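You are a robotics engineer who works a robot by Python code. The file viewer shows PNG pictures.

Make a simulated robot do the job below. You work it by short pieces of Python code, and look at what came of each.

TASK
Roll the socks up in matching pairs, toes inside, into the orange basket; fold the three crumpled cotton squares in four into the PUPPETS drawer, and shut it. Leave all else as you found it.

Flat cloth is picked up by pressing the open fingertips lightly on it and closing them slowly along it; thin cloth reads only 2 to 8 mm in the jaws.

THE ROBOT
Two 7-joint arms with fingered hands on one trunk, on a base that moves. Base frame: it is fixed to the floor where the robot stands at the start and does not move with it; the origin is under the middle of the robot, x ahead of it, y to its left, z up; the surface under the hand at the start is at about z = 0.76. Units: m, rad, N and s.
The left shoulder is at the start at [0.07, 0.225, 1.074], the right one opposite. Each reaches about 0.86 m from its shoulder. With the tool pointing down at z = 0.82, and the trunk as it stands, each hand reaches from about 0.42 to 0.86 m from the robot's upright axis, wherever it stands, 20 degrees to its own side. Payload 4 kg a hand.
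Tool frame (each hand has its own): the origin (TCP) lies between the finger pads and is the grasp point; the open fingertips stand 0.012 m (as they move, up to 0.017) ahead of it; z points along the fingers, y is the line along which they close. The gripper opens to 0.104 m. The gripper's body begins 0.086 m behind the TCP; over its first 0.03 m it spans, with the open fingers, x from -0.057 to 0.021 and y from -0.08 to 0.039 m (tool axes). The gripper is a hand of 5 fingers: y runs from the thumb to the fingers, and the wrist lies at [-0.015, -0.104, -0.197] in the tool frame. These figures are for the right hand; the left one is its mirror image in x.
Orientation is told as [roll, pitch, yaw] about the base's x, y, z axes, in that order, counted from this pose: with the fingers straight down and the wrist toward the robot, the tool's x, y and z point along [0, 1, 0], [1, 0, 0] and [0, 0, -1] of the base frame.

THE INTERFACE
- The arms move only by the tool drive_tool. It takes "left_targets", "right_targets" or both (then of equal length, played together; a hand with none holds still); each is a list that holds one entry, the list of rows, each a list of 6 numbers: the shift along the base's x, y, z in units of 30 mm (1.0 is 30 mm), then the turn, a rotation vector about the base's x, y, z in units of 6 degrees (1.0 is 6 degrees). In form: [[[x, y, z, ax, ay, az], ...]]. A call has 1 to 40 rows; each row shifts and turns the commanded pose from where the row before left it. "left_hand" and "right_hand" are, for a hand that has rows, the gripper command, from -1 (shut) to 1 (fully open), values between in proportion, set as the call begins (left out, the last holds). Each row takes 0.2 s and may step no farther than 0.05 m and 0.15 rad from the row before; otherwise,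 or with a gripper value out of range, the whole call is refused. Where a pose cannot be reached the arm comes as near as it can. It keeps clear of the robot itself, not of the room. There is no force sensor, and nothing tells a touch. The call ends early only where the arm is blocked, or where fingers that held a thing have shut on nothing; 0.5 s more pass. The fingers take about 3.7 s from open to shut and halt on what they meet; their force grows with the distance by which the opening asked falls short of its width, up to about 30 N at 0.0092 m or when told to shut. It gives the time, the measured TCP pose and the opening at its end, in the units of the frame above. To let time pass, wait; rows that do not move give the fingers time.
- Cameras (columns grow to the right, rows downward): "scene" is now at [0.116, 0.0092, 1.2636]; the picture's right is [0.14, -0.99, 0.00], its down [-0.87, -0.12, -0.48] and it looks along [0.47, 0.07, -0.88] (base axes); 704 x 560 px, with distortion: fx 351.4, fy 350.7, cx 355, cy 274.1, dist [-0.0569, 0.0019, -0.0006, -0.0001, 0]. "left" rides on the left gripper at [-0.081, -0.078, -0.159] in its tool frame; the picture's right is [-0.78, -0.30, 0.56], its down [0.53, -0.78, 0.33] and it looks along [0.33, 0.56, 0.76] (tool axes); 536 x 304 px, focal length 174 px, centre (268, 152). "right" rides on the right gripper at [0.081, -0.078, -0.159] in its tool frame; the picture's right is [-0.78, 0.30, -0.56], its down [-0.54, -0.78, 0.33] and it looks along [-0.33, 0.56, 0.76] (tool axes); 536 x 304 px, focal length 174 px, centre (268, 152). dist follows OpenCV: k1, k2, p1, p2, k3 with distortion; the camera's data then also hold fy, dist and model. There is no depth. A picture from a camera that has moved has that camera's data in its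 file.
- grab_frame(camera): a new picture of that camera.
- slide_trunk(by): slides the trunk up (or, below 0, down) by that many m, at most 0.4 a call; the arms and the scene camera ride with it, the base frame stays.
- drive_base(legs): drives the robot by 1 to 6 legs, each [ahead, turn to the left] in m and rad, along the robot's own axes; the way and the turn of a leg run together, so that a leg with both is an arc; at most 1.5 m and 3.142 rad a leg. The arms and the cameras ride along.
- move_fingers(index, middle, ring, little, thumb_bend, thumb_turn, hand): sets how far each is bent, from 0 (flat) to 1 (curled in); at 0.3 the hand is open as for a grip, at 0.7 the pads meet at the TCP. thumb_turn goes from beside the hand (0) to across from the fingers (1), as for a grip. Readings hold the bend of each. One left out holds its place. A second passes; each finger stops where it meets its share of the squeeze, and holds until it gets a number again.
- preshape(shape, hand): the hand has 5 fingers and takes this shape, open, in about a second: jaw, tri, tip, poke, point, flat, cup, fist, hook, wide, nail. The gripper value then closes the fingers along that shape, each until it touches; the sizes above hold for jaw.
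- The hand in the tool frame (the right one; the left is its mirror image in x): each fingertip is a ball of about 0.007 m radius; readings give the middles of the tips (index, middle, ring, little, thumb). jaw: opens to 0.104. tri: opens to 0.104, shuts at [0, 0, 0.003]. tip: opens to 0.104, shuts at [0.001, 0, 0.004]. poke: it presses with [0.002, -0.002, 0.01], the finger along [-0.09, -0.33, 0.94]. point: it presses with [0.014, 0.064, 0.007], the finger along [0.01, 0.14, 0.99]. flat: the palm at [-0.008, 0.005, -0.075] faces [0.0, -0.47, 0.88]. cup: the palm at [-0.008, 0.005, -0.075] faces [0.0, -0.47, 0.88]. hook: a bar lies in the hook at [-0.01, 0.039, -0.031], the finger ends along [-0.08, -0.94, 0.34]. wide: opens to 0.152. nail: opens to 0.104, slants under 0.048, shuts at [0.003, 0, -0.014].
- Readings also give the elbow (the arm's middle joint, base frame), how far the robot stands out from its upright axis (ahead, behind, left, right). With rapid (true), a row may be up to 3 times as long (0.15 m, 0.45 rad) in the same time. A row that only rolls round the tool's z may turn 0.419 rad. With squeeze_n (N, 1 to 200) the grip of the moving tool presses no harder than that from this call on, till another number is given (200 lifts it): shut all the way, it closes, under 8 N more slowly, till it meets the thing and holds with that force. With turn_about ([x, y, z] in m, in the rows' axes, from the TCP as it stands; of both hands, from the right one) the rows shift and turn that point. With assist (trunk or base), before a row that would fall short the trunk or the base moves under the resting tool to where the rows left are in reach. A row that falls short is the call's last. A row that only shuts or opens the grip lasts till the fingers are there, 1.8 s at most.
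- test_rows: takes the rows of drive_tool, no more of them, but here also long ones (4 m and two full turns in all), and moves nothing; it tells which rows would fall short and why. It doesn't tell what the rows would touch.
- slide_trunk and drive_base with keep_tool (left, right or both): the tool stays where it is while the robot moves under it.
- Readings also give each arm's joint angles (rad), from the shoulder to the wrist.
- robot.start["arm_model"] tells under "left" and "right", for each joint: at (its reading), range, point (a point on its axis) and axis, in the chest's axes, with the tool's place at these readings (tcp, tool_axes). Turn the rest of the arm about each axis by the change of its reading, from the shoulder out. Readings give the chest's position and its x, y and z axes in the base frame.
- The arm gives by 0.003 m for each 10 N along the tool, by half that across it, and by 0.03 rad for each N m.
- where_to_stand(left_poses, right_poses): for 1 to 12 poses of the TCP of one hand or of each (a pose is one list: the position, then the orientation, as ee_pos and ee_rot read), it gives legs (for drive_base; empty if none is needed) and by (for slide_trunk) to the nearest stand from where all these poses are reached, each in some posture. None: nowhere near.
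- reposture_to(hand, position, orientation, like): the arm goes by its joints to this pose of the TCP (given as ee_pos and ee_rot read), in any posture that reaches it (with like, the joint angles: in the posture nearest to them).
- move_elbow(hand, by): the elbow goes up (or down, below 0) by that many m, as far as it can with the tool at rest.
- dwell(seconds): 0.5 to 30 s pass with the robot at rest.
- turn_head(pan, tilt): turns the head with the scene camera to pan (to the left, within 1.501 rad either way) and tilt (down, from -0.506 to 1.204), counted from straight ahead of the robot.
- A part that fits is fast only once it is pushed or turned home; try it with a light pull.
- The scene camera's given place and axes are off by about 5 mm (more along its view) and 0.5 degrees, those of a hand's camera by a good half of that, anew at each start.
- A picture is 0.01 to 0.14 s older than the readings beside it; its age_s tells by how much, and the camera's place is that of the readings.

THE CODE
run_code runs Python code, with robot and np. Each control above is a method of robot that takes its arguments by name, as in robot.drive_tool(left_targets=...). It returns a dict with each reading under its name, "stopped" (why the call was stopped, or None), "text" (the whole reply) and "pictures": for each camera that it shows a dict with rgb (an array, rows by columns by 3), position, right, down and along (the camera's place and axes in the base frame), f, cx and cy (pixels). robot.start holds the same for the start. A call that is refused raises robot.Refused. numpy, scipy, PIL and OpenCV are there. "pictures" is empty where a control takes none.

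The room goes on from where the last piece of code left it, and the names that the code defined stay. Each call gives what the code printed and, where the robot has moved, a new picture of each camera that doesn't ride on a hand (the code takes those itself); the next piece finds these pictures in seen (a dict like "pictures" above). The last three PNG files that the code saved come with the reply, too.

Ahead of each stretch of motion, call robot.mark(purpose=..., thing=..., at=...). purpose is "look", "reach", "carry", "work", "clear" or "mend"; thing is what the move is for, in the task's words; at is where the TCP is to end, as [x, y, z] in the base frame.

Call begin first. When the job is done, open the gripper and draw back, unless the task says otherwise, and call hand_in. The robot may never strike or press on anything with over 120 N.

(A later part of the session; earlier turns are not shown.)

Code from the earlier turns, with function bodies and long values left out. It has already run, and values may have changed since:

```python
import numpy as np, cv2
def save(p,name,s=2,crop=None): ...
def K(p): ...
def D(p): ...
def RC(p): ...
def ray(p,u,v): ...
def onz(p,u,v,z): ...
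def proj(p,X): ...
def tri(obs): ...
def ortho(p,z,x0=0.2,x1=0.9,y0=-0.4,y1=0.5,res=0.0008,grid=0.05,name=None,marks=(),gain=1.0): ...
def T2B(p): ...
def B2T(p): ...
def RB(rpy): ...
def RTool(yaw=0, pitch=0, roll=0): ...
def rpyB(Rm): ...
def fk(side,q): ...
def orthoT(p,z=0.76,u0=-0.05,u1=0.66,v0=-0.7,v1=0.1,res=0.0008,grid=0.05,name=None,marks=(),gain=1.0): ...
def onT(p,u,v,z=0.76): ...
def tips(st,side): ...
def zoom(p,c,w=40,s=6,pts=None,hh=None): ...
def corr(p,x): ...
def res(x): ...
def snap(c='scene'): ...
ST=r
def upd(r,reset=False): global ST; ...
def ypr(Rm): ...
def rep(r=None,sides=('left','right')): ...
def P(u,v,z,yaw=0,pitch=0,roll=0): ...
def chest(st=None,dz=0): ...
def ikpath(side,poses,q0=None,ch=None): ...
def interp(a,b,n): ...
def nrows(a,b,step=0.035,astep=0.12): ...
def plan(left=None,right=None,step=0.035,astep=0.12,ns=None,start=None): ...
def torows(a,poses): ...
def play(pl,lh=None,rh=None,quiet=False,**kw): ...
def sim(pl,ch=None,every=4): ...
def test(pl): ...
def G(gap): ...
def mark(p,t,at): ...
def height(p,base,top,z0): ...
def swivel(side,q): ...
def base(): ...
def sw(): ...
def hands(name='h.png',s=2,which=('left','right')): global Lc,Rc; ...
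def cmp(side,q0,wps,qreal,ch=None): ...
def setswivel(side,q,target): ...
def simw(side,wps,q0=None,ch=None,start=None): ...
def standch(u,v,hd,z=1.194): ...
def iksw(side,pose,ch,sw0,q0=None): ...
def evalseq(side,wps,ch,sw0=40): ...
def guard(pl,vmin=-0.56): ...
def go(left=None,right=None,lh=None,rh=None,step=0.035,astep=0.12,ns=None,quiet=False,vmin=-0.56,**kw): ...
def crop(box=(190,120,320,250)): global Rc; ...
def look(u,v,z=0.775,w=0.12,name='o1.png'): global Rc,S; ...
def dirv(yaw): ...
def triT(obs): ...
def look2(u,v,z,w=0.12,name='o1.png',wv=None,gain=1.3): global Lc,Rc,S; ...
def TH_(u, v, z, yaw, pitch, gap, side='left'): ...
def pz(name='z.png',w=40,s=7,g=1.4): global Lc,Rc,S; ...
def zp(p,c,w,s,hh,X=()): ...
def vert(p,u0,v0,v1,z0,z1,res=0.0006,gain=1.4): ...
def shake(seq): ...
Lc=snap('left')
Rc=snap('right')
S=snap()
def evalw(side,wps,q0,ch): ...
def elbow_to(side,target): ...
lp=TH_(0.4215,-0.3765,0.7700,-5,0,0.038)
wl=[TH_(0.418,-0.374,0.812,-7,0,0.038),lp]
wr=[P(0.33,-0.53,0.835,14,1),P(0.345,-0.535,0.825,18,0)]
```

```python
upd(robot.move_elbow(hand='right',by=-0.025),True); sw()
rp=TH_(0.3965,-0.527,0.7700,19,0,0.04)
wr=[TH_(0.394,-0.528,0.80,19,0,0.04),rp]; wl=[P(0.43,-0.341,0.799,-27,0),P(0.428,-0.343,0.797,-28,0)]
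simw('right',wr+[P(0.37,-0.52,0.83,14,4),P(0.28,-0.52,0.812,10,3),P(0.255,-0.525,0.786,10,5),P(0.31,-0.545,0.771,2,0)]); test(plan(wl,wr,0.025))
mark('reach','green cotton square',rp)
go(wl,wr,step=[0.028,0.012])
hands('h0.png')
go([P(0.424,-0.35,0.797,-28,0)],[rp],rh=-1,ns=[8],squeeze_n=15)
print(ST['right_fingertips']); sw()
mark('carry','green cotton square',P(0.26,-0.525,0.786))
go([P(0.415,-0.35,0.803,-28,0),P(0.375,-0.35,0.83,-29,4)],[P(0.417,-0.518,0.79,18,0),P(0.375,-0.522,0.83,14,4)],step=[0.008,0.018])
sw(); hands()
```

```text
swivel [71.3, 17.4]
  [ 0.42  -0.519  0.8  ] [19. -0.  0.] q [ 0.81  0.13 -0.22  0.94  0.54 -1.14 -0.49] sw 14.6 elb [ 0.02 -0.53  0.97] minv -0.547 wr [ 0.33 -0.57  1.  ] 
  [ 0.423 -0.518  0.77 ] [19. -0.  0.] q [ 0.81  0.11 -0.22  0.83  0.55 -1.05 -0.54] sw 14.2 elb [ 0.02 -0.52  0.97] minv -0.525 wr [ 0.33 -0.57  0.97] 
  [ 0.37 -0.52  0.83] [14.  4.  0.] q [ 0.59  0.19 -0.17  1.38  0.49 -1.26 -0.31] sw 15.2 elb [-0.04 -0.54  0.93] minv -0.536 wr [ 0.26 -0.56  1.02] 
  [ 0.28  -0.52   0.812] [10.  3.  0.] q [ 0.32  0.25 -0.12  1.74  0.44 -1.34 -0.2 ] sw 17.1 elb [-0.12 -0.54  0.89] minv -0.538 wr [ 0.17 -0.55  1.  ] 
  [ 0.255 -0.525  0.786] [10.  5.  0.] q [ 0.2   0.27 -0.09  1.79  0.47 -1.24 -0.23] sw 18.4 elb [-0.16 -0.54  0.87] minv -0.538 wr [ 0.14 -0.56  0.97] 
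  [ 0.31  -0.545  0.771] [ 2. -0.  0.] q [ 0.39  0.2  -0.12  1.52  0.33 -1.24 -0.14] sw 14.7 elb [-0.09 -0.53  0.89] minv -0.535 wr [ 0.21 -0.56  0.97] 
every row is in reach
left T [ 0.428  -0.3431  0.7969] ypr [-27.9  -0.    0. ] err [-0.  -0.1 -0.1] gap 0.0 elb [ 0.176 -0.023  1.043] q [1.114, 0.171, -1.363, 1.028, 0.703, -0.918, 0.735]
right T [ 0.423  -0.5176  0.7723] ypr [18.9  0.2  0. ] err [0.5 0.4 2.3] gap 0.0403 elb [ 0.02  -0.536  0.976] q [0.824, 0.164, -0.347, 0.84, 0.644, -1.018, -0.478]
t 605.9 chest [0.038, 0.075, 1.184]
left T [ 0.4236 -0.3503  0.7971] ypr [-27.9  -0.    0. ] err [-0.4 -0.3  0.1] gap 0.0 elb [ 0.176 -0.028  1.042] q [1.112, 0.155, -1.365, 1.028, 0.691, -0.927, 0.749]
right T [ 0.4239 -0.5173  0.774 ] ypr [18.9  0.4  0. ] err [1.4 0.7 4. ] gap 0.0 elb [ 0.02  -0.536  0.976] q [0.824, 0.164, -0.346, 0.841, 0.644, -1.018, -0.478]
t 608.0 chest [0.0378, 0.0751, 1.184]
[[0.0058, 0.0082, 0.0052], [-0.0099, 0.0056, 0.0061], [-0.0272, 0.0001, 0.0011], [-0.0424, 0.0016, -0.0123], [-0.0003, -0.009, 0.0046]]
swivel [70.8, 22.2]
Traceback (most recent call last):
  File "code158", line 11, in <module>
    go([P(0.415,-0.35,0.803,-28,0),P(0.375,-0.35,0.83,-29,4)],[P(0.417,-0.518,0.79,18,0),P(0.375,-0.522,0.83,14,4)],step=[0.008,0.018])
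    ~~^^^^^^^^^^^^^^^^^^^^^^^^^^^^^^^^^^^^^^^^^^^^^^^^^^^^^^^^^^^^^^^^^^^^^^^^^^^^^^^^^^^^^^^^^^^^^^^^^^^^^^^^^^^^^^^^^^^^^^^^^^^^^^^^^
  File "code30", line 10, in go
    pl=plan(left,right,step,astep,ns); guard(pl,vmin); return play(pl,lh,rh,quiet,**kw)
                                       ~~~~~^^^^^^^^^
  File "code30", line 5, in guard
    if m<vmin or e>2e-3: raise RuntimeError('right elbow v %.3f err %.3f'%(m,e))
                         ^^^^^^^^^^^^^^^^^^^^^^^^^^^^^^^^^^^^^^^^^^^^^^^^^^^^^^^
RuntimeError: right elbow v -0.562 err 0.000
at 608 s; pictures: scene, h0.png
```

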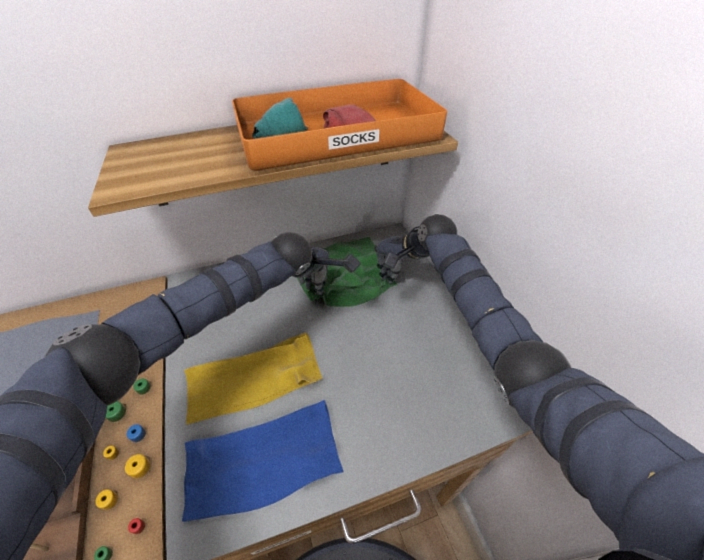

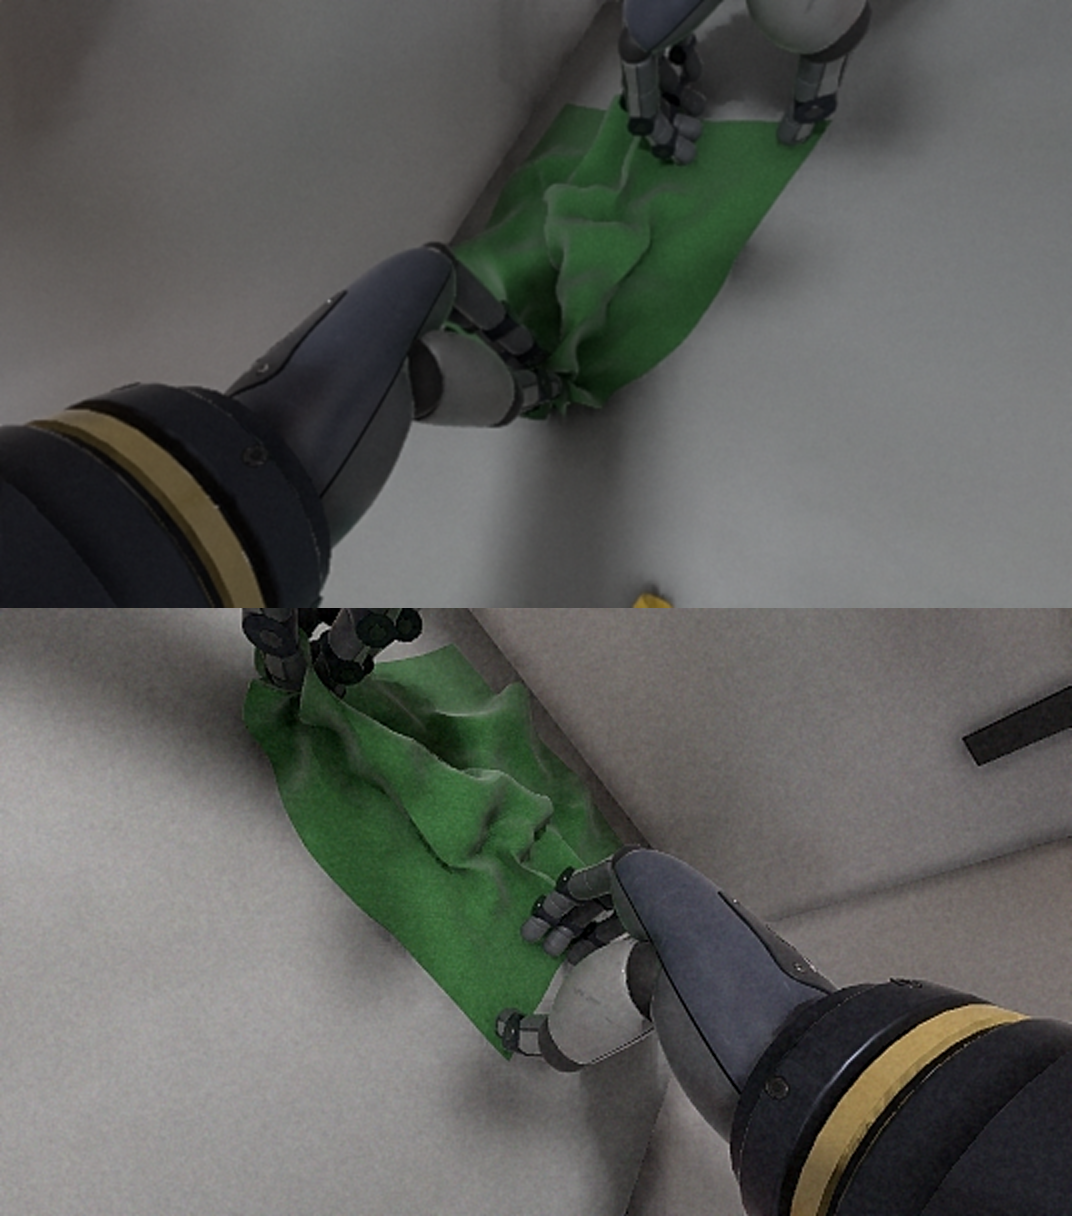

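```python
wl=[P(0.418,-0.353,0.803,-28,0),P(0.405,-0.37,0.818,-32,3)]; wr=[P(0.419,-0.519,0.79,16,0),P(0.405,-0.54,0.818,6,3)]
q=simw('right',wr); ql=simw('left',wl)
ch=standch(-0.2379-0.11*0.976,-0.2035+0.11*0.216,-12.5,1.184)
simw('right',[P(0.275,-0.53,0.812,6,3),P(0.26,-0.532,0.786,6,5),P(0.32,-0.545,0.771,2,0),P(0.27,-0.54,0.93,2,8),P(0.16,-0.54,0.895,2,6),P(0.28,-0.54,0.779,2,-8)],q0=q,ch=ch)
simw('left',[P(0.275,-0.355,0.812,-30,3),P(0.26,-0.355,0.786,-30,5),P(0.32,-0.343,0.771,-20,0),P(0.27,-0.343,0.93,-20,8),P(0.16,-0.343,0.895,-20,6),P(0.28,-0.343,0.779,-20,-8)],q0=ql,ch=ch)
go(wl,wr,step=[0.008,0.014],vmin=-0.565)
sw(); hands()
```

```text
[ 0.419 -0.519  0.79 ] [16. -0.  0.] q [ 0.8   0.18 -0.35  0.94  0.6  -1.07 -0.37] sw 22.6 elb [ 0.01 -0.54  0.97] minv -0.540 wr [ 0.32 -0.56  0.99] 
  [ 0.405 -0.54   0.818] [6. 3. 0.] q [ 0.71  0.23 -0.31  1.17  0.48 -1.12 -0.14] sw 22.7 elb [-0.01 -0.55  0.95] minv -0.553 wr [ 0.29 -0.57  1.01] 
  [ 0.418 -0.353  0.803] [-28.  -0.   0.] q [ 1.12  0.16 -1.37  1.06  0.69 -0.95  0.77] sw 70.8 elb [ 0.18 -0.03  1.04] minv -0.026 wr [ 0.33 -0.29  1.  ] 
  [ 0.405 -0.37   0.818] [-32.   3.   0.] q [ 1.12  0.18 -1.37  1.15  0.65 -0.94  0.78] sw 70.8 elb [ 0.18 -0.02  1.04] minv -0.023 wr [ 0.32 -0.3   1.01] 
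  [ 0.275 -0.53   0.812] [6. 3. 0.] q [ 0.65  0.27 -0.29  1.27  0.5  -1.14 -0.14] sw 23.8 elb [-0.14 -0.54  0.94] minv -0.541 wr [ 0.16 -0.56  1.  ] 
  [ 0.26  -0.532  0.786] [6. 5. 0.] q [ 0.56  0.29 -0.28  1.31  0.5  -1.06 -0.15] sw 24.4 elb [-0.17 -0.54  0.92] minv -0.542 wr [ 0.14 -0.56  0.97] 
  [ 0.32  -0.545  0.771] [ 2. -0.  0.] q [ 0.82  0.18 -0.31  0.83  0.46 -0.97 -0.18] sw 21.5 elb [-0.09 -0.52  0.98] minv -0.538 wr [ 0.22 -0.56  0.97] 
  [ 0.27 -0.54  0.93] [2. 8. 0.] q [ 0.71  0.32 -0.24  1.51  0.48 -1.35 -0.  ] sw 22.9 elb [-0.13 -0.56  0.96] minv -0.559 wr [ 0.14 -0.56  1.11] 
  [ 0.16  -0.54   0.895] [2. 6. 0.] q [ 0.39  0.44 -0.14  1.91  0.52 -1.44  0.06] sw 27.2 elb [-0.23 -0.58  0.91] minv -0.577 wr [ 0.04 -0.56  1.08] 
  [ 0.28  -0.54   0.779] [ 2. -8.  0.] q [ 0.78  0.22 -0.34  0.98  0.44 -1.2  -0.11] sw 23.4 elb [-0.1  -0.53  0.97] minv -0.574 wr [ 0.2  -0.56  0.99] 
  [ 0.275 -0.355  0.812] [-30.   3.   0.] q [ 1.09  0.18 -1.38  1.23  0.57 -1.    0.89] sw 70.0 elb [0.07 0.   1.04] minv 0.000 wr [ 0.18 -0.28  1.  ] 
  [ 0.26  -0.355  0.786] [-30.   5.   0.] q [ 1.03  0.2  -1.41  1.27  0.46 -0.97  0.97] sw 69.5 elb [0.06 0.01 1.02] minv 0.003 wr [ 0.16 -0.28  0.97] 
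  [ 0.32  -0.343  0.771] [-20.  -0.   0.] q [ 1.08  0.05 -1.36  0.88  0.58 -0.93  0.9 ] sw 68.8 elb [ 0.06 -0.04  1.03] minv -0.041 wr [ 0.23 -0.29  0.97] 
  [ 0.27  -0.343  0.93 ] [-20.   8.   0.] q [ 1.21  0.24 -1.31  1.5   0.52 -1.32  1.1 ] sw 69.5 elb [0.08 0.02 1.08] minv -0.031 wr [ 0.15 -0.28  1.11] 
  [ 0.16  -0.343  0.895] [-20.   6.   0.] q [ 1.1   0.25 -1.39  1.8   0.41 -1.54  1.31] sw 67.8 elb [0.07 0.02 1.04] minv 0.019 wr [ 0.05 -0.29  1.08] 
  [ 0.28  -0.343  0.779] [-20.  -8.   0.] q [ 1.09  0.07 -1.35  0.98  0.69 -1.1   0.87] sw 68.2 elb [ 0.06 -0.04  1.04] minv -0.037 wr [ 0.21 -0.3   0.99] 
left T [ 0.405  -0.3703  0.8176] ypr [-32.    2.7   0. ] err [-0.  -0.3 -0.4] gap 0.0 elb [ 0.177 -0.021  1.043] q [1.115, 0.176, -1.365, 1.15, 0.653, -0.944, 0.77]
right T [ 0.4048 -0.5409  0.8181] ypr [ 5.8  3.  -0.2] err [-0.2 -0.9  0.1] gap 0.0 elb [-0.013 -0.553  0.952] q [0.709, 0.234, -0.309, 1.183, 0.469, -1.126, -0.131]
t 610.3 chest [0.0386, 0.0747, 1.1839]
swivel [70.3, 22.7]
at 611 s; pictures: scene, h.png
```

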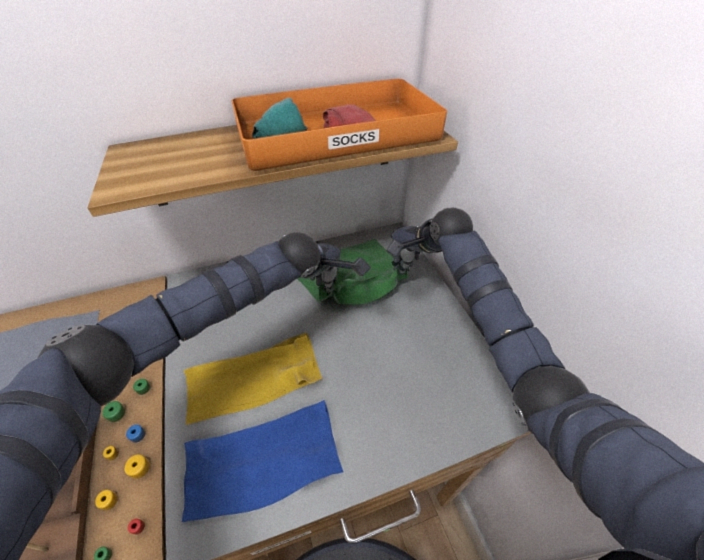

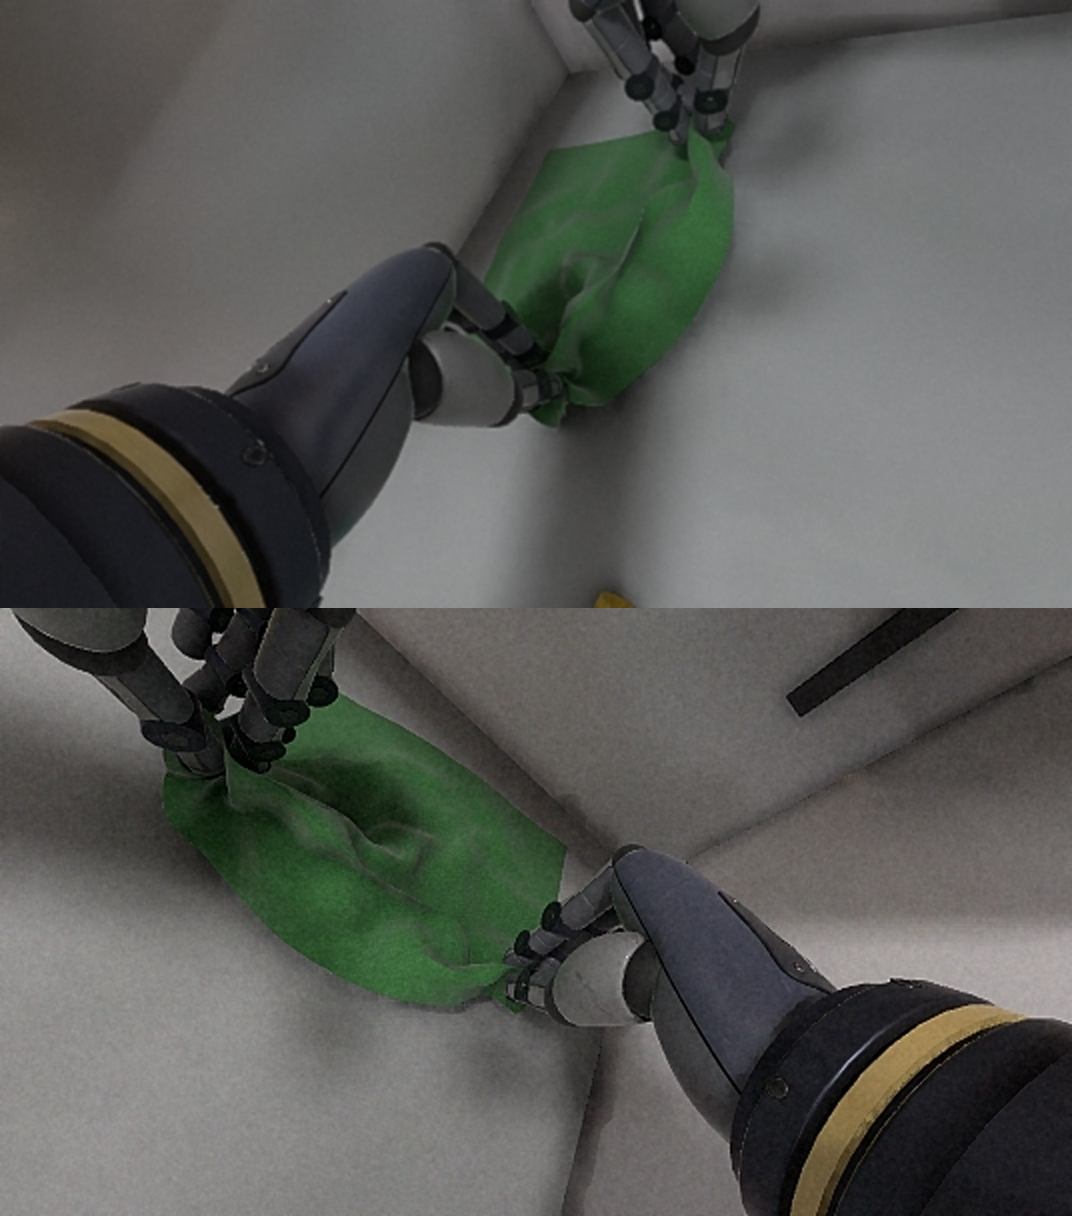

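```python
import inspect
rep()
look2(0.40,-0.44,0.76,0.5)
```

```text
left T [ 0.405  -0.3703  0.8176] ypr [-32.    2.7   0. ] err [-0.  -0.3 -0.4] gap 0.0 elb [ 0.177 -0.021  1.043] q [1.115, 0.176, -1.365, 1.15, 0.653, -0.944, 0.77]
right T [ 0.4048 -0.5409  0.8181] ypr [ 5.8  3.  -0.2] err [-0.2 -0.9  0.1] gap 0.0 elb [-0.013 -0.553  0.952] q [0.709, 0.234, -0.309, 1.183, 0.469, -1.126, -0.131]
t 610.3 chest [0.0386, 0.0747, 1.1839]
at 611 s; pictures: o1.png
```

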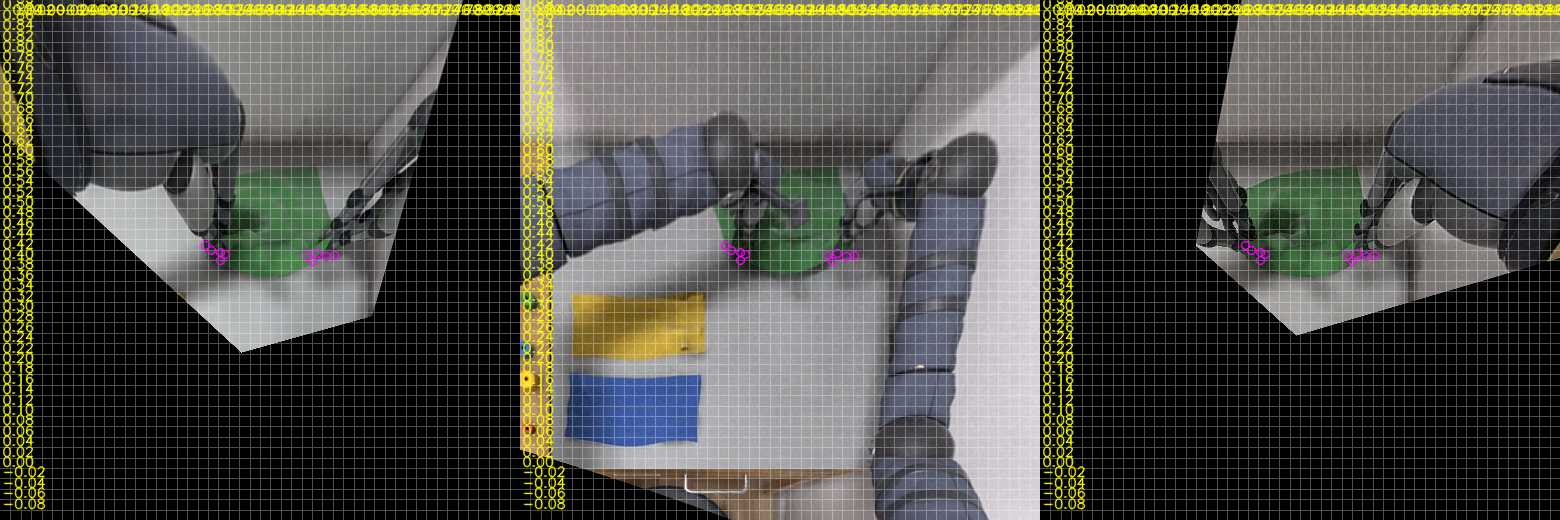

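```python
mark('work','green cotton square',P(0.295,-0.346,0.818,-32,3))
r=robot.drive_base(legs=[[-0.11,0]])
upd(r,True); print(r['stopped']); rep(); print(base())
look2(0.40,-0.44,0.76,0.22)
```

```text
None
left T [ 0.2972 -0.347   0.817 ] ypr [-32.    2.9   0.1] err [0. 0. 0.] gap 0.0 elb [0.068 0.002 1.043] q [1.114, 0.176, -1.365, 1.152, 0.646, -0.942, 0.773]
right T [ 0.2972 -0.5169  0.8174] ypr [ 5.8  2.9 -0.2] err [0. 0. 0.] gap 0.0 elb [-0.121 -0.529  0.952] q [0.709, 0.232, -0.309, 1.182, 0.468, -1.126, -0.131]
t 612.5 chest [-0.071, 0.0646, 1.1839]
(array([-0.3446, -0.1782]), -12.21)
at 612 s; pictures: scene, o1.png
```

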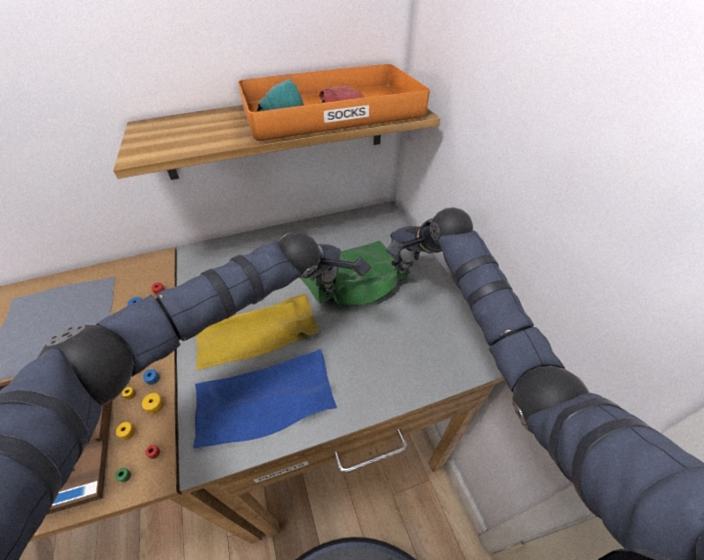

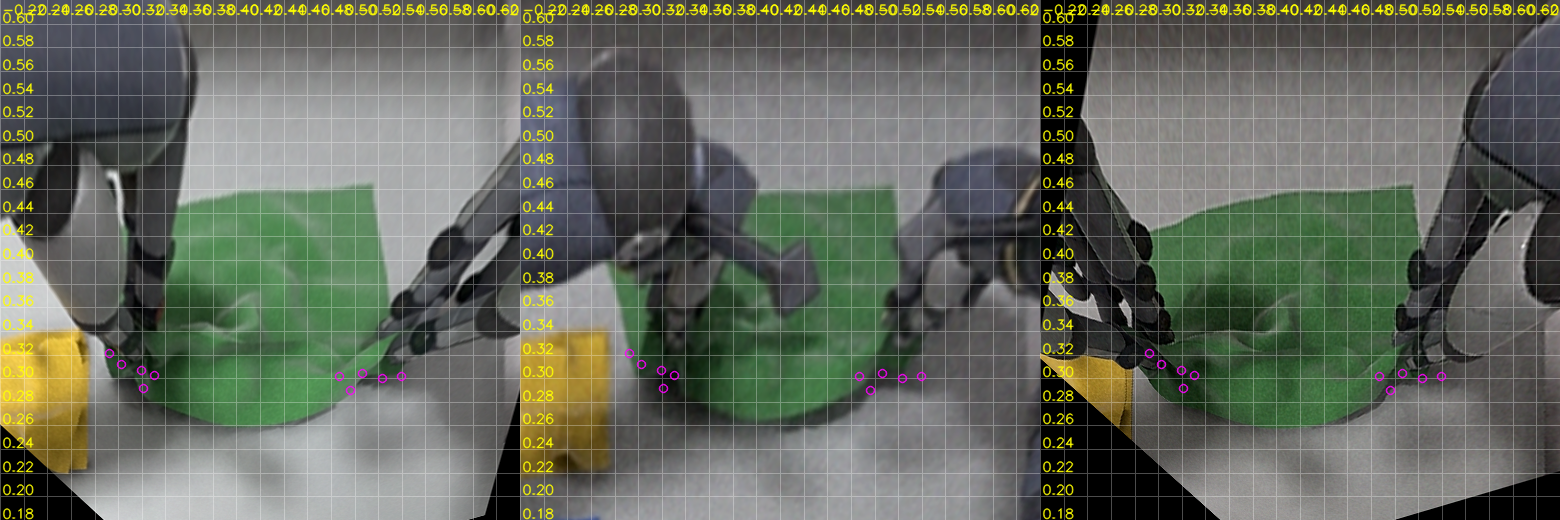

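```python
from PIL import Image
a=Lc['rgb']; b=Rc['rgb']
im=np.concatenate([a,b],0)
Image.fromarray(im).resize((536*2,608*2),Image.LANCZOS).save('h.png')
s=S['rgb'][200:340,270:450]
Image.fromarray(s).resize((1080,840),Image.LANCZOS).save('s.png')
```

```text
at 612 s; pictures: h.png, s.png
```

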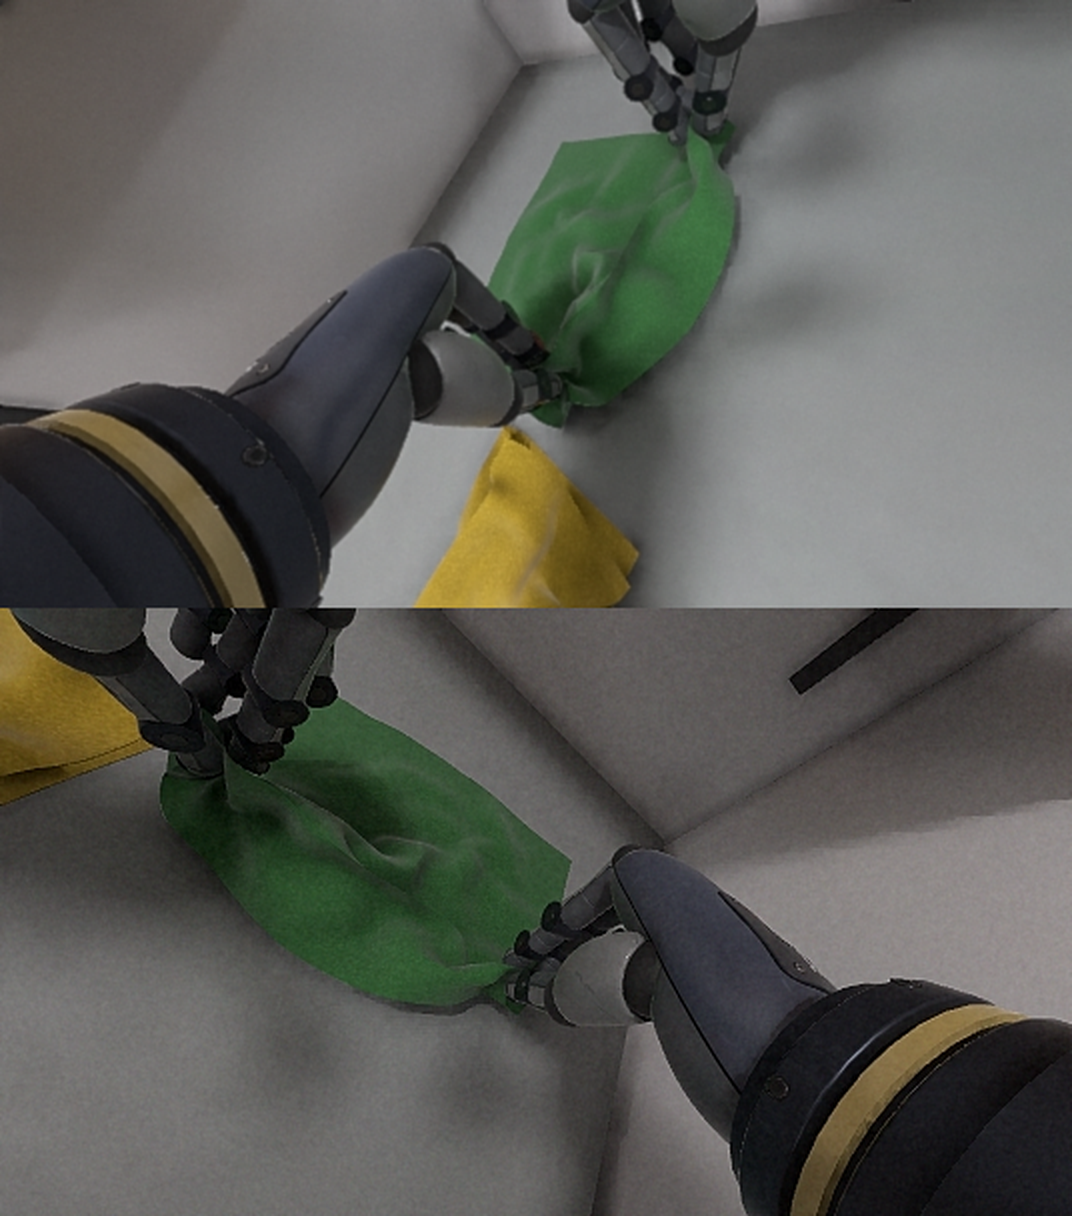

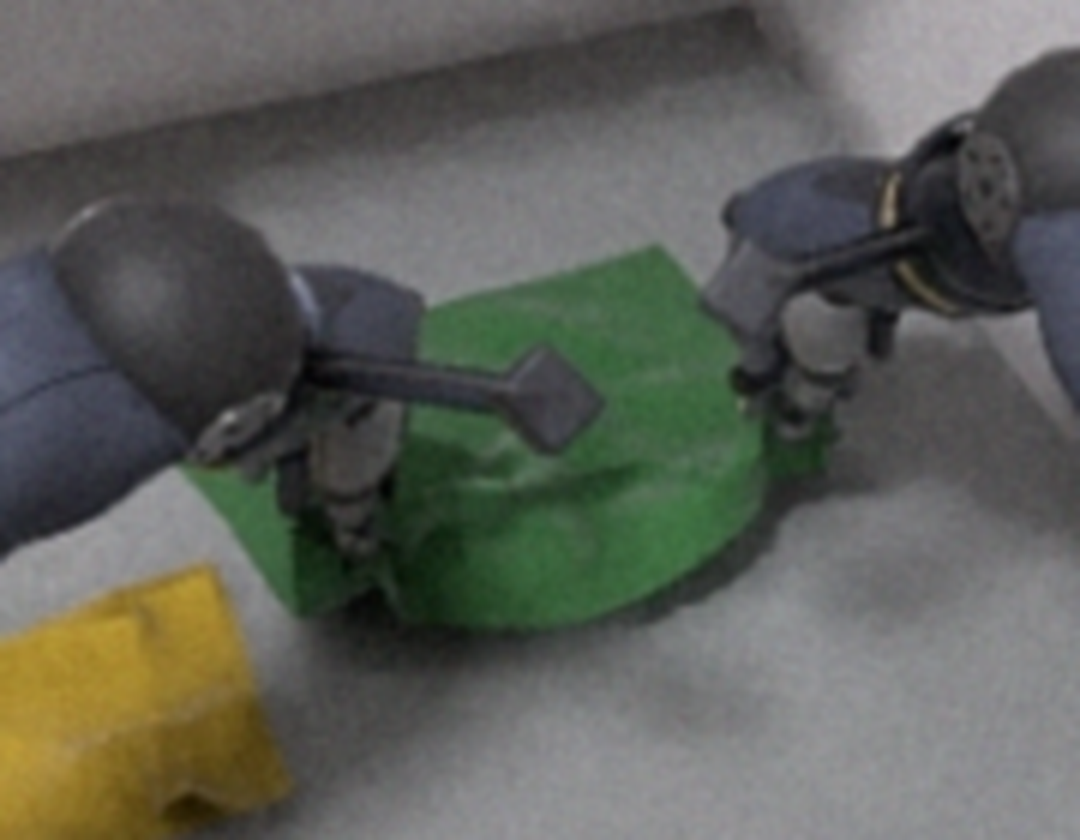

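```python
mark('work','green cotton square',P(0.335,-0.345,0.945,-30,3))
L_=[P(0.305,-0.347,0.87,-31,3),P(0.335,-0.347,0.945,-30,3)]
R_=[P(0.305,-0.527,0.87,6,3),P(0.335,-0.533,0.945,6,3)]
print(simw('right',R_)); print(simw('left',L_))
```

```text
[ 0.305 -0.527  0.87 ] [6. 3. 0.] q [ 0.79  0.25 -0.3   1.21  0.5  -1.23 -0.13] sw 22.5 elb [-0.1  -0.54  0.97] minv -0.538 wr [ 0.19 -0.55  1.06] 
  [ 0.335 -0.533  0.945] [6. 3. 0.] q [ 0.99  0.22 -0.3   1.09  0.51 -1.32 -0.14] sw 21.3 elb [-0.07 -0.54  1.02] minv -0.539 wr [ 0.22 -0.56  1.14] 
[ 0.98708285  0.2229348  -0.29761526  1.08715926  0.51065336 -1.31752507 -0.14200499]
  [ 0.305 -0.347  0.87 ] [-31.   3.   0.] q [ 1.19  0.19 -1.33  1.2   0.7  -1.04  0.76] sw 70.4 elb [0.08 0.   1.07] minv 0.002 wr [ 0.21 -0.28  1.06] 
  [ 0.335 -0.347  0.945] [-30.   3.   0.] q [ 1.32  0.16 -1.27  1.12  0.82 -1.11  0.67] sw 70.1 elb [ 0.09 -0.01  1.11] minv -0.008 wr [ 0.24 -0.28  1.14] 
[ 1.31771488  0.16204714 -1.26990765  1.12199335  0.81994368 -1.11421215  0.66583467]
at 612 s; pictures: none, as the robot has not moved
```

```python
r=go(L_,R_); rep()
look2(0.38,-0.44,0.76,0.2)
a=Lc['rgb']; b=Rc['rgb']
Image.fromarray(np.concatenate([a,b],0)).resize((536*2,608*2),Image.LANCZOS).save('h.png')
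```

```text
left T [ 0.3348 -0.347   0.9457] ypr [-30.2   3.    0. ] err [-0.2  0.   0.7] gap 0.0 elb [ 0.09  -0.008  1.107] q [1.318, 0.161, -1.265, 1.119, 0.822, -1.115, 0.658]
right T [ 0.3343 -0.5332  0.9452] ypr [ 5.9  2.9 -0.2] err [-0.7 -0.2  0.2] gap 0.0 elb [-0.066 -0.538  1.022] q [0.988, 0.223, -0.3, 1.087, 0.506, -1.321, -0.14]
t 613.9 chest [-0.0717, 0.0646, 1.1836]
left T [ 0.3348 -0.347   0.9457] ypr [-30.2   3.    0. ] err [-0.2  0.   0.7] gap 0.0 elb [ 0.09  -0.008  1.107] q [1.318, 0.161, -1.265, 1.119, 0.822, -1.115, 0.658]
right T [ 0.3343 -0.5332  0.9452] ypr [ 5.9  2.9 -0.2] err [-0.7 -0.2  0.2] gap 0.0 elb [-0.066 -0.538  1.022] q [0.988, 0.223, -0.3, 1.087, 0.506, -1.321, -0.14]
t 613.9 chest [-0.0717, 0.0646, 1.1836]
at 614 s; pictures: scene, o1.png, h.png
```

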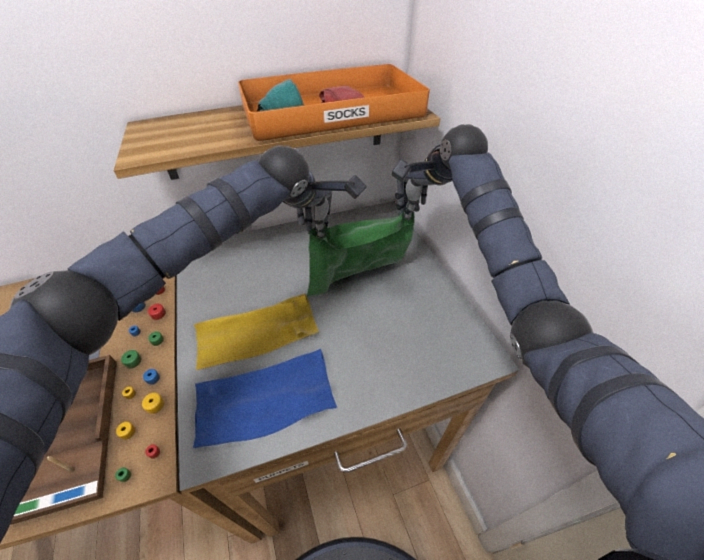

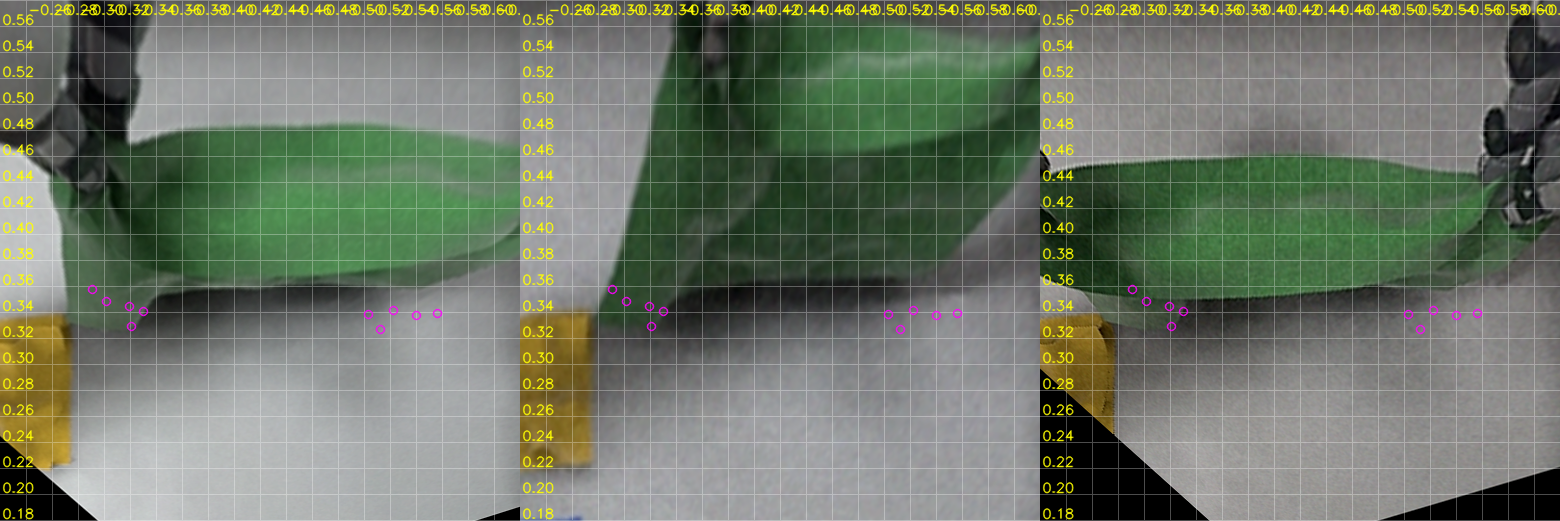

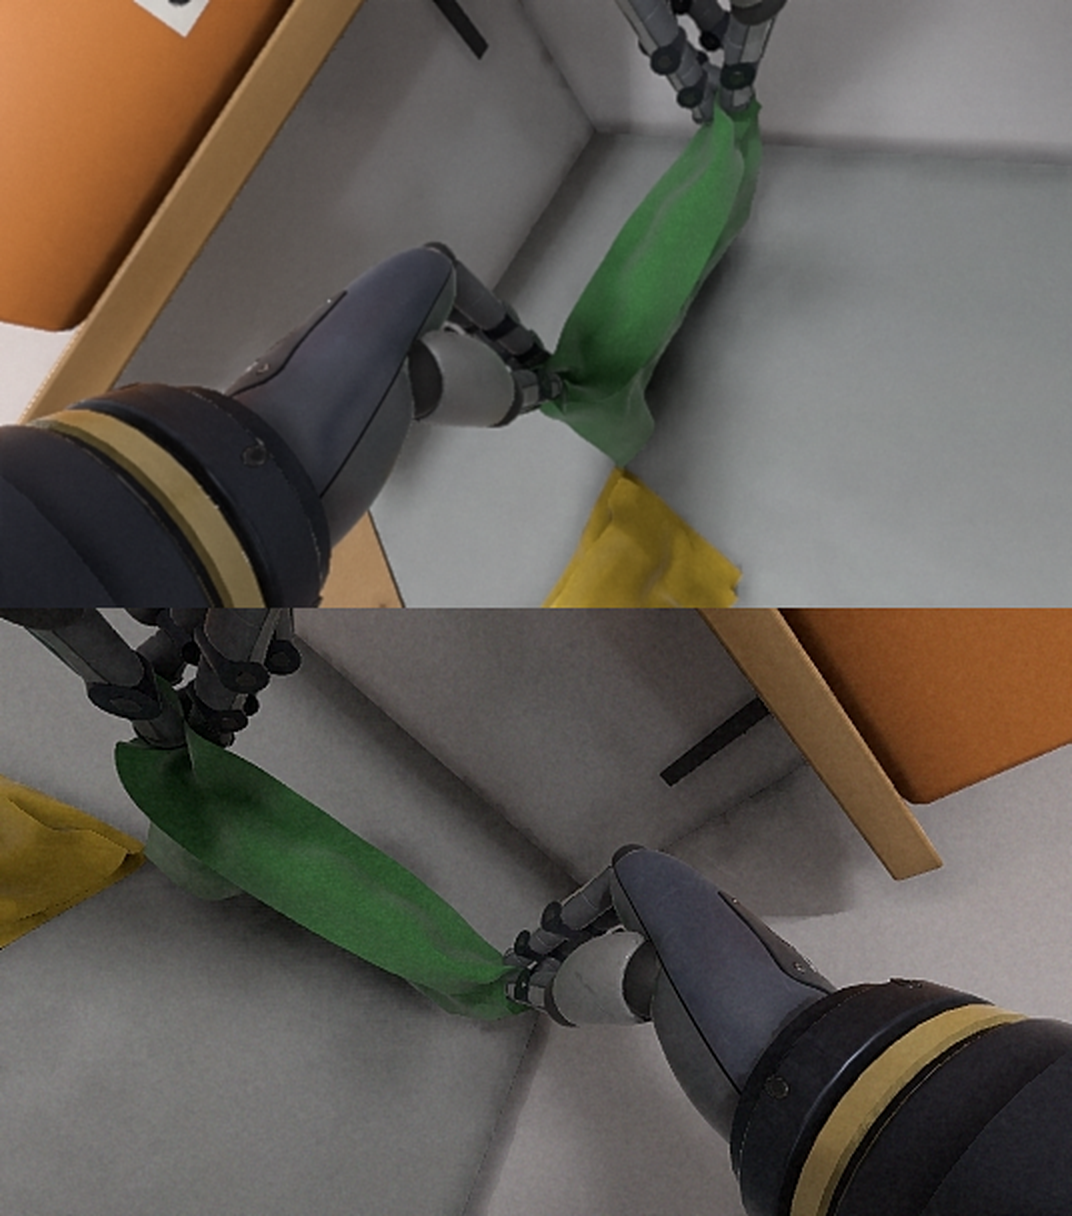

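```python
s=S['rgb'][190:320,280:450]
Image.fromarray(s).resize((1190,910),Image.LANCZOS).save('s.png')
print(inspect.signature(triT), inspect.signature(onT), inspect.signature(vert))
# lower-left corner
print(triT([(S,(307.5,296)),(Lc,(312,233))]) if False else '')
```

```text
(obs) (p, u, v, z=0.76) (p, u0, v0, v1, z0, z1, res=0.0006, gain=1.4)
at 614 s; pictures: s.png
```

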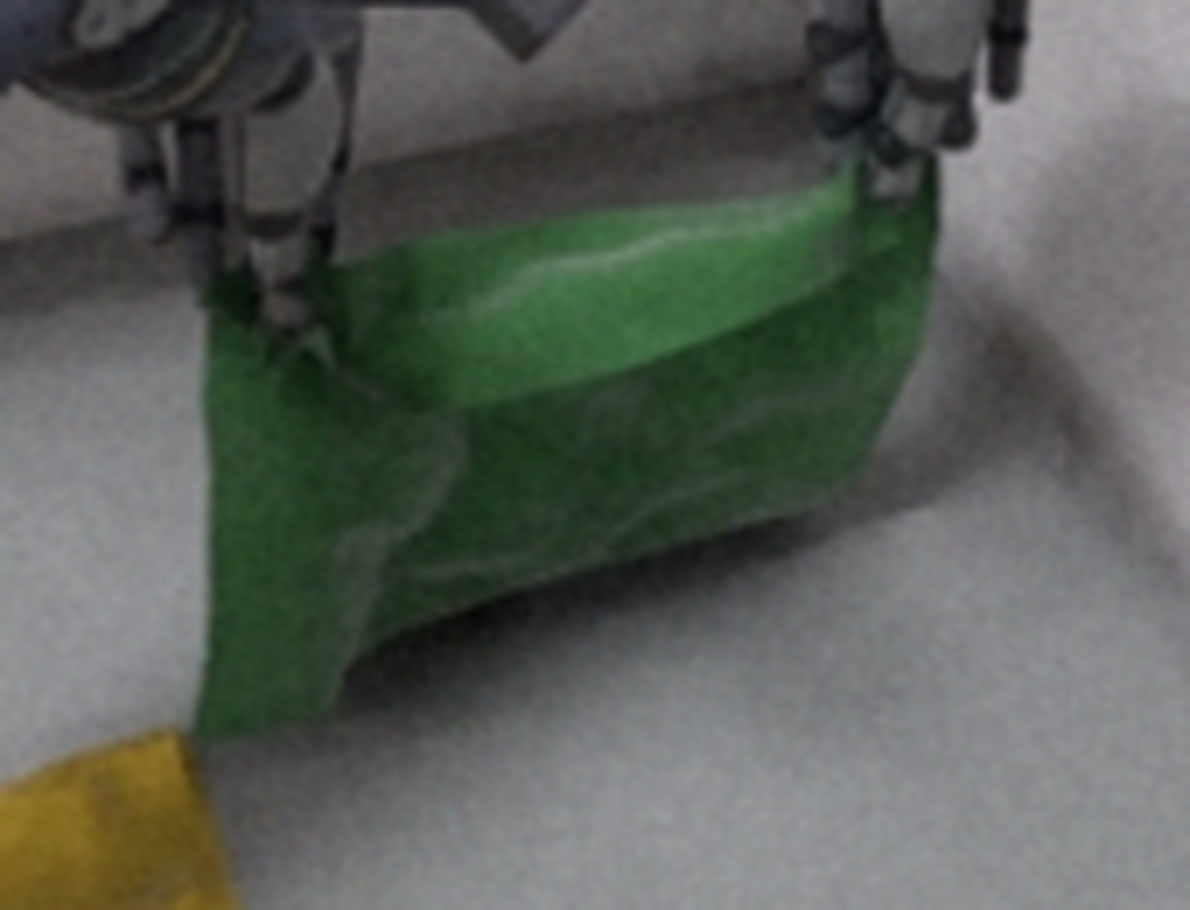

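```python
for fmt in (lambda p,x,y:(p,x,y), lambda p,x,y:(p,(x,y))):
    try:
        print(triT([fmt(S,307.9,296),fmt(Lc,312,233)]))
        print(triT([fmt(S,327,291),fmt(Lc,327,215)]))
        break
    except Exception as e: print('err',e)
print(onT(S,307.9,296),onT(Lc,312,233))
print(onT(S,280+830/7,190+500/7))
```

```text
(array([ 0.3287, -0.2968,  0.7638]), [0.0017, 0.0017])
(array([ 0.3203, -0.3411,  0.7735]), [0.002, 0.002])
[ 0.3305 -0.2984  0.76  ] [ 0.3309 -0.2944  0.76  ]
[ 0.3671 -0.5496  0.76  ]
at 614 s; pictures: none, as the robot has not moved
```

```python
L1=[P(0.30,-0.355,0.928,-28,3),P(0.235,-0.359,0.875,-25,3)]
R1=[P(0.30,-0.541,0.928,6,3),P(0.235,-0.545,0.875,6,3)]
qr=simw('right',R1); ql=simw('left',L1)
ch=standch(-0.443,-0.157,-12.2,1.184)
L2=[P(0.235,-0.359,0.875,-25,3),P(0.17,-0.359,0.815,-22,3),P(0.135,-0.359,0.786,-20,5),P(0.225,-0.345,0.77,-20,0),P(0.2,-0.345,0.93,-20,0),P(0.05,-0.345,0.89,-20,0)]
R2=[P(0.235,-0.545,0.875,6,3),P(0.17,-0.545,0.815,6,3),P(0.135,-0.545,0.786,6,5),P(0.225,-0.545,0.77,2,0),P(0.2,-0.545,0.93,2,0),P(0.05,-0.545,0.89,2,0)]
print()
simw('right',R2,qr,ch,R1[-1]); simw('left',L2,ql,ch,L1[-1])
```

```text
[ 0.3   -0.541  0.928] [6. 3. 0.] q [ 0.86  0.28 -0.27  1.27  0.53 -1.36 -0.12] sw 22.4 elb [-0.09 -0.55  0.99] minv -0.551 wr [ 0.19 -0.57  1.12] 
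  [ 0.235 -0.545  0.875] [6. 3. 0.] q [ 0.61  0.36 -0.22  1.53  0.55 -1.35 -0.09] sw 25.1 elb [-0.16 -0.56  0.94] minv -0.564 wr [ 0.12 -0.57  1.07] 
  [ 0.3   -0.355  0.928] [-28.   3.   0.] q [ 1.27  0.18 -1.3   1.26  0.73 -1.18  0.82] sw 70.3 elb [ 0.09 -0.    1.09] minv -0.005 wr [ 0.21 -0.29  1.12] 
  [ 0.235 -0.359  0.875] [-25.   3.   0.] q [ 1.16  0.2  -1.37  1.46  0.56 -1.26  1.07] sw 69.9 elb [0.07 0.01 1.06] minv 0.000 wr [ 0.14 -0.3   1.07] 

  [ 0.235 -0.545  0.875] [6. 3. 0.] q [ 0.92  0.25 -0.28  0.96  0.55 -1.15 -0.26] sw 21.6 elb [-0.18 -0.52  1.  ] minv -0.523 wr [ 0.12 -0.57  1.07] 
  [ 0.17  -0.545  0.815] [6. 3. 0.] q [ 0.64  0.33 -0.24  1.25  0.56 -1.15 -0.21] sw 24.7 elb [-0.24 -0.53  0.94] minv -0.535 wr [ 0.06 -0.57  1.01] 
  [ 0.135 -0.545  0.786] [6. 5. 0.] q [ 0.49  0.37 -0.21  1.38  0.58 -1.08 -0.21] sw 26.4 elb [-0.29 -0.54  0.92] minv -0.538 wr [ 0.02 -0.57  0.97] 
  [ 0.225 -0.545  0.77 ] [ 2. -0.  0.] q [ 0.85  0.2  -0.28  0.75  0.49 -0.94 -0.25] sw 21.0 elb [-0.18 -0.5   0.99] minv -0.534 wr [ 0.12 -0.56  0.97] 
  [ 0.2   -0.545  0.93 ] [ 2. -0.  0.] q [ 0.9   0.29 -0.26  1.21  0.5  -1.4  -0.09] sw 22.1 elb [-0.19 -0.54  1.  ] minv -0.536 wr [ 0.1  -0.56  1.13] 
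  [ 0.05  -0.545  0.89 ] [ 2. -0.  0.] q [ 0.42  0.47 -0.1   1.85  0.58 -1.53  0.01] sw 27.9 elb [-0.32 -0.57  0.92] minv -0.566 wr [-0.05 -0.56  1.09] 
  [ 0.235 -0.359  0.875] [-25.   3.   0.] q [ 1.24  0.02 -1.33  0.93  0.69 -1.01  0.79] sw 69.8 elb [-0.02 -0.03  1.08] minv -0.032 wr [ 0.14 -0.3   1.07] 
  [ 0.17  -0.359  0.815] [-22.   3.   0.] q [ 1.11  0.07 -1.41  1.16  0.5  -1.09  1.07] sw 69.5 elb [-0.04 -0.01  1.04] minv -0.027 wr [ 0.07 -0.3   1.01] 
  [ 0.135 -0.359  0.786] [-20.   5.   0.] q [ 1.03  0.08 -1.46  1.26  0.35 -1.14  1.23] sw 68.4 elb [-0.05 -0.    1.02] minv -0.009 wr [ 0.03 -0.3   0.97] 
  [ 0.225 -0.345  0.77 ] [-20.  -0.   0.] q [ 1.11 -0.06 -1.39  0.72  0.62 -0.88  0.87] sw 69.6 elb [-0.05 -0.05  1.04] minv -0.052 wr [ 0.13 -0.3   0.97] 
  [ 0.2   -0.345  0.93 ] [-20.  -0.   0.] q [ 1.3   0.09 -1.3   1.17  0.72 -1.27  0.94] sw 70.2 elb [-0.01 -0.01  1.1 ] minv -0.044 wr [ 0.11 -0.3   1.13] 
  [ 0.05  -0.345  0.89 ] [-20.  -0.   0.] q [ 1.16  0.15 -1.41  1.69  0.55 -1.54  1.31] sw 69.3 elb [-0.02  0.01  1.05] minv -0.005 wr [-0.04 -0.3   1.09]
at 614 s; pictures: none, as the robot has not moved
```

```python
mark('work','green cotton square',P(0.24,-0.359,0.872,-25,3))
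L1=[P(0.30,-0.355,0.925,-28,3),P(0.24,-0.359,0.872,-25,3)]
R1=[P(0.30,-0.541,0.925,6,3),P(0.24,-0.545,0.872,6,3)]
r=go(L1,R1,vmin=-0.57,step=0.025,quiet=True); rep()
look2(0.28,-0.44,0.76,0.2)
a=Lc['rgb']; b=Rc['rgb']
Image.fromarray(np.concatenate([a,b],0)).resize((536*2,608*2),Image.LANCZOS).save('h.png')
```

```text
left T [ 0.2385 -0.3586  0.8728] ypr [-25.    2.8  -0.1] err [-1.5  0.4  0.8] gap 0.0 elb [0.075 0.007 1.056] q [1.155, 0.195, -1.37, 1.445, 0.56, -1.248, 1.058]
right T [ 0.2389 -0.5454  0.8729] ypr [ 5.8  3.1 -0.2] err [-1.1 -0.4  0.9] gap 0.0 elb [-0.159 -0.563  0.941] q [0.613, 0.36, -0.232, 1.513, 0.539, -1.339, -0.089]
t 616.3 chest [-0.0719, 0.0642, 1.1843]
at 617 s; pictures: scene, o1.png, h.png
```

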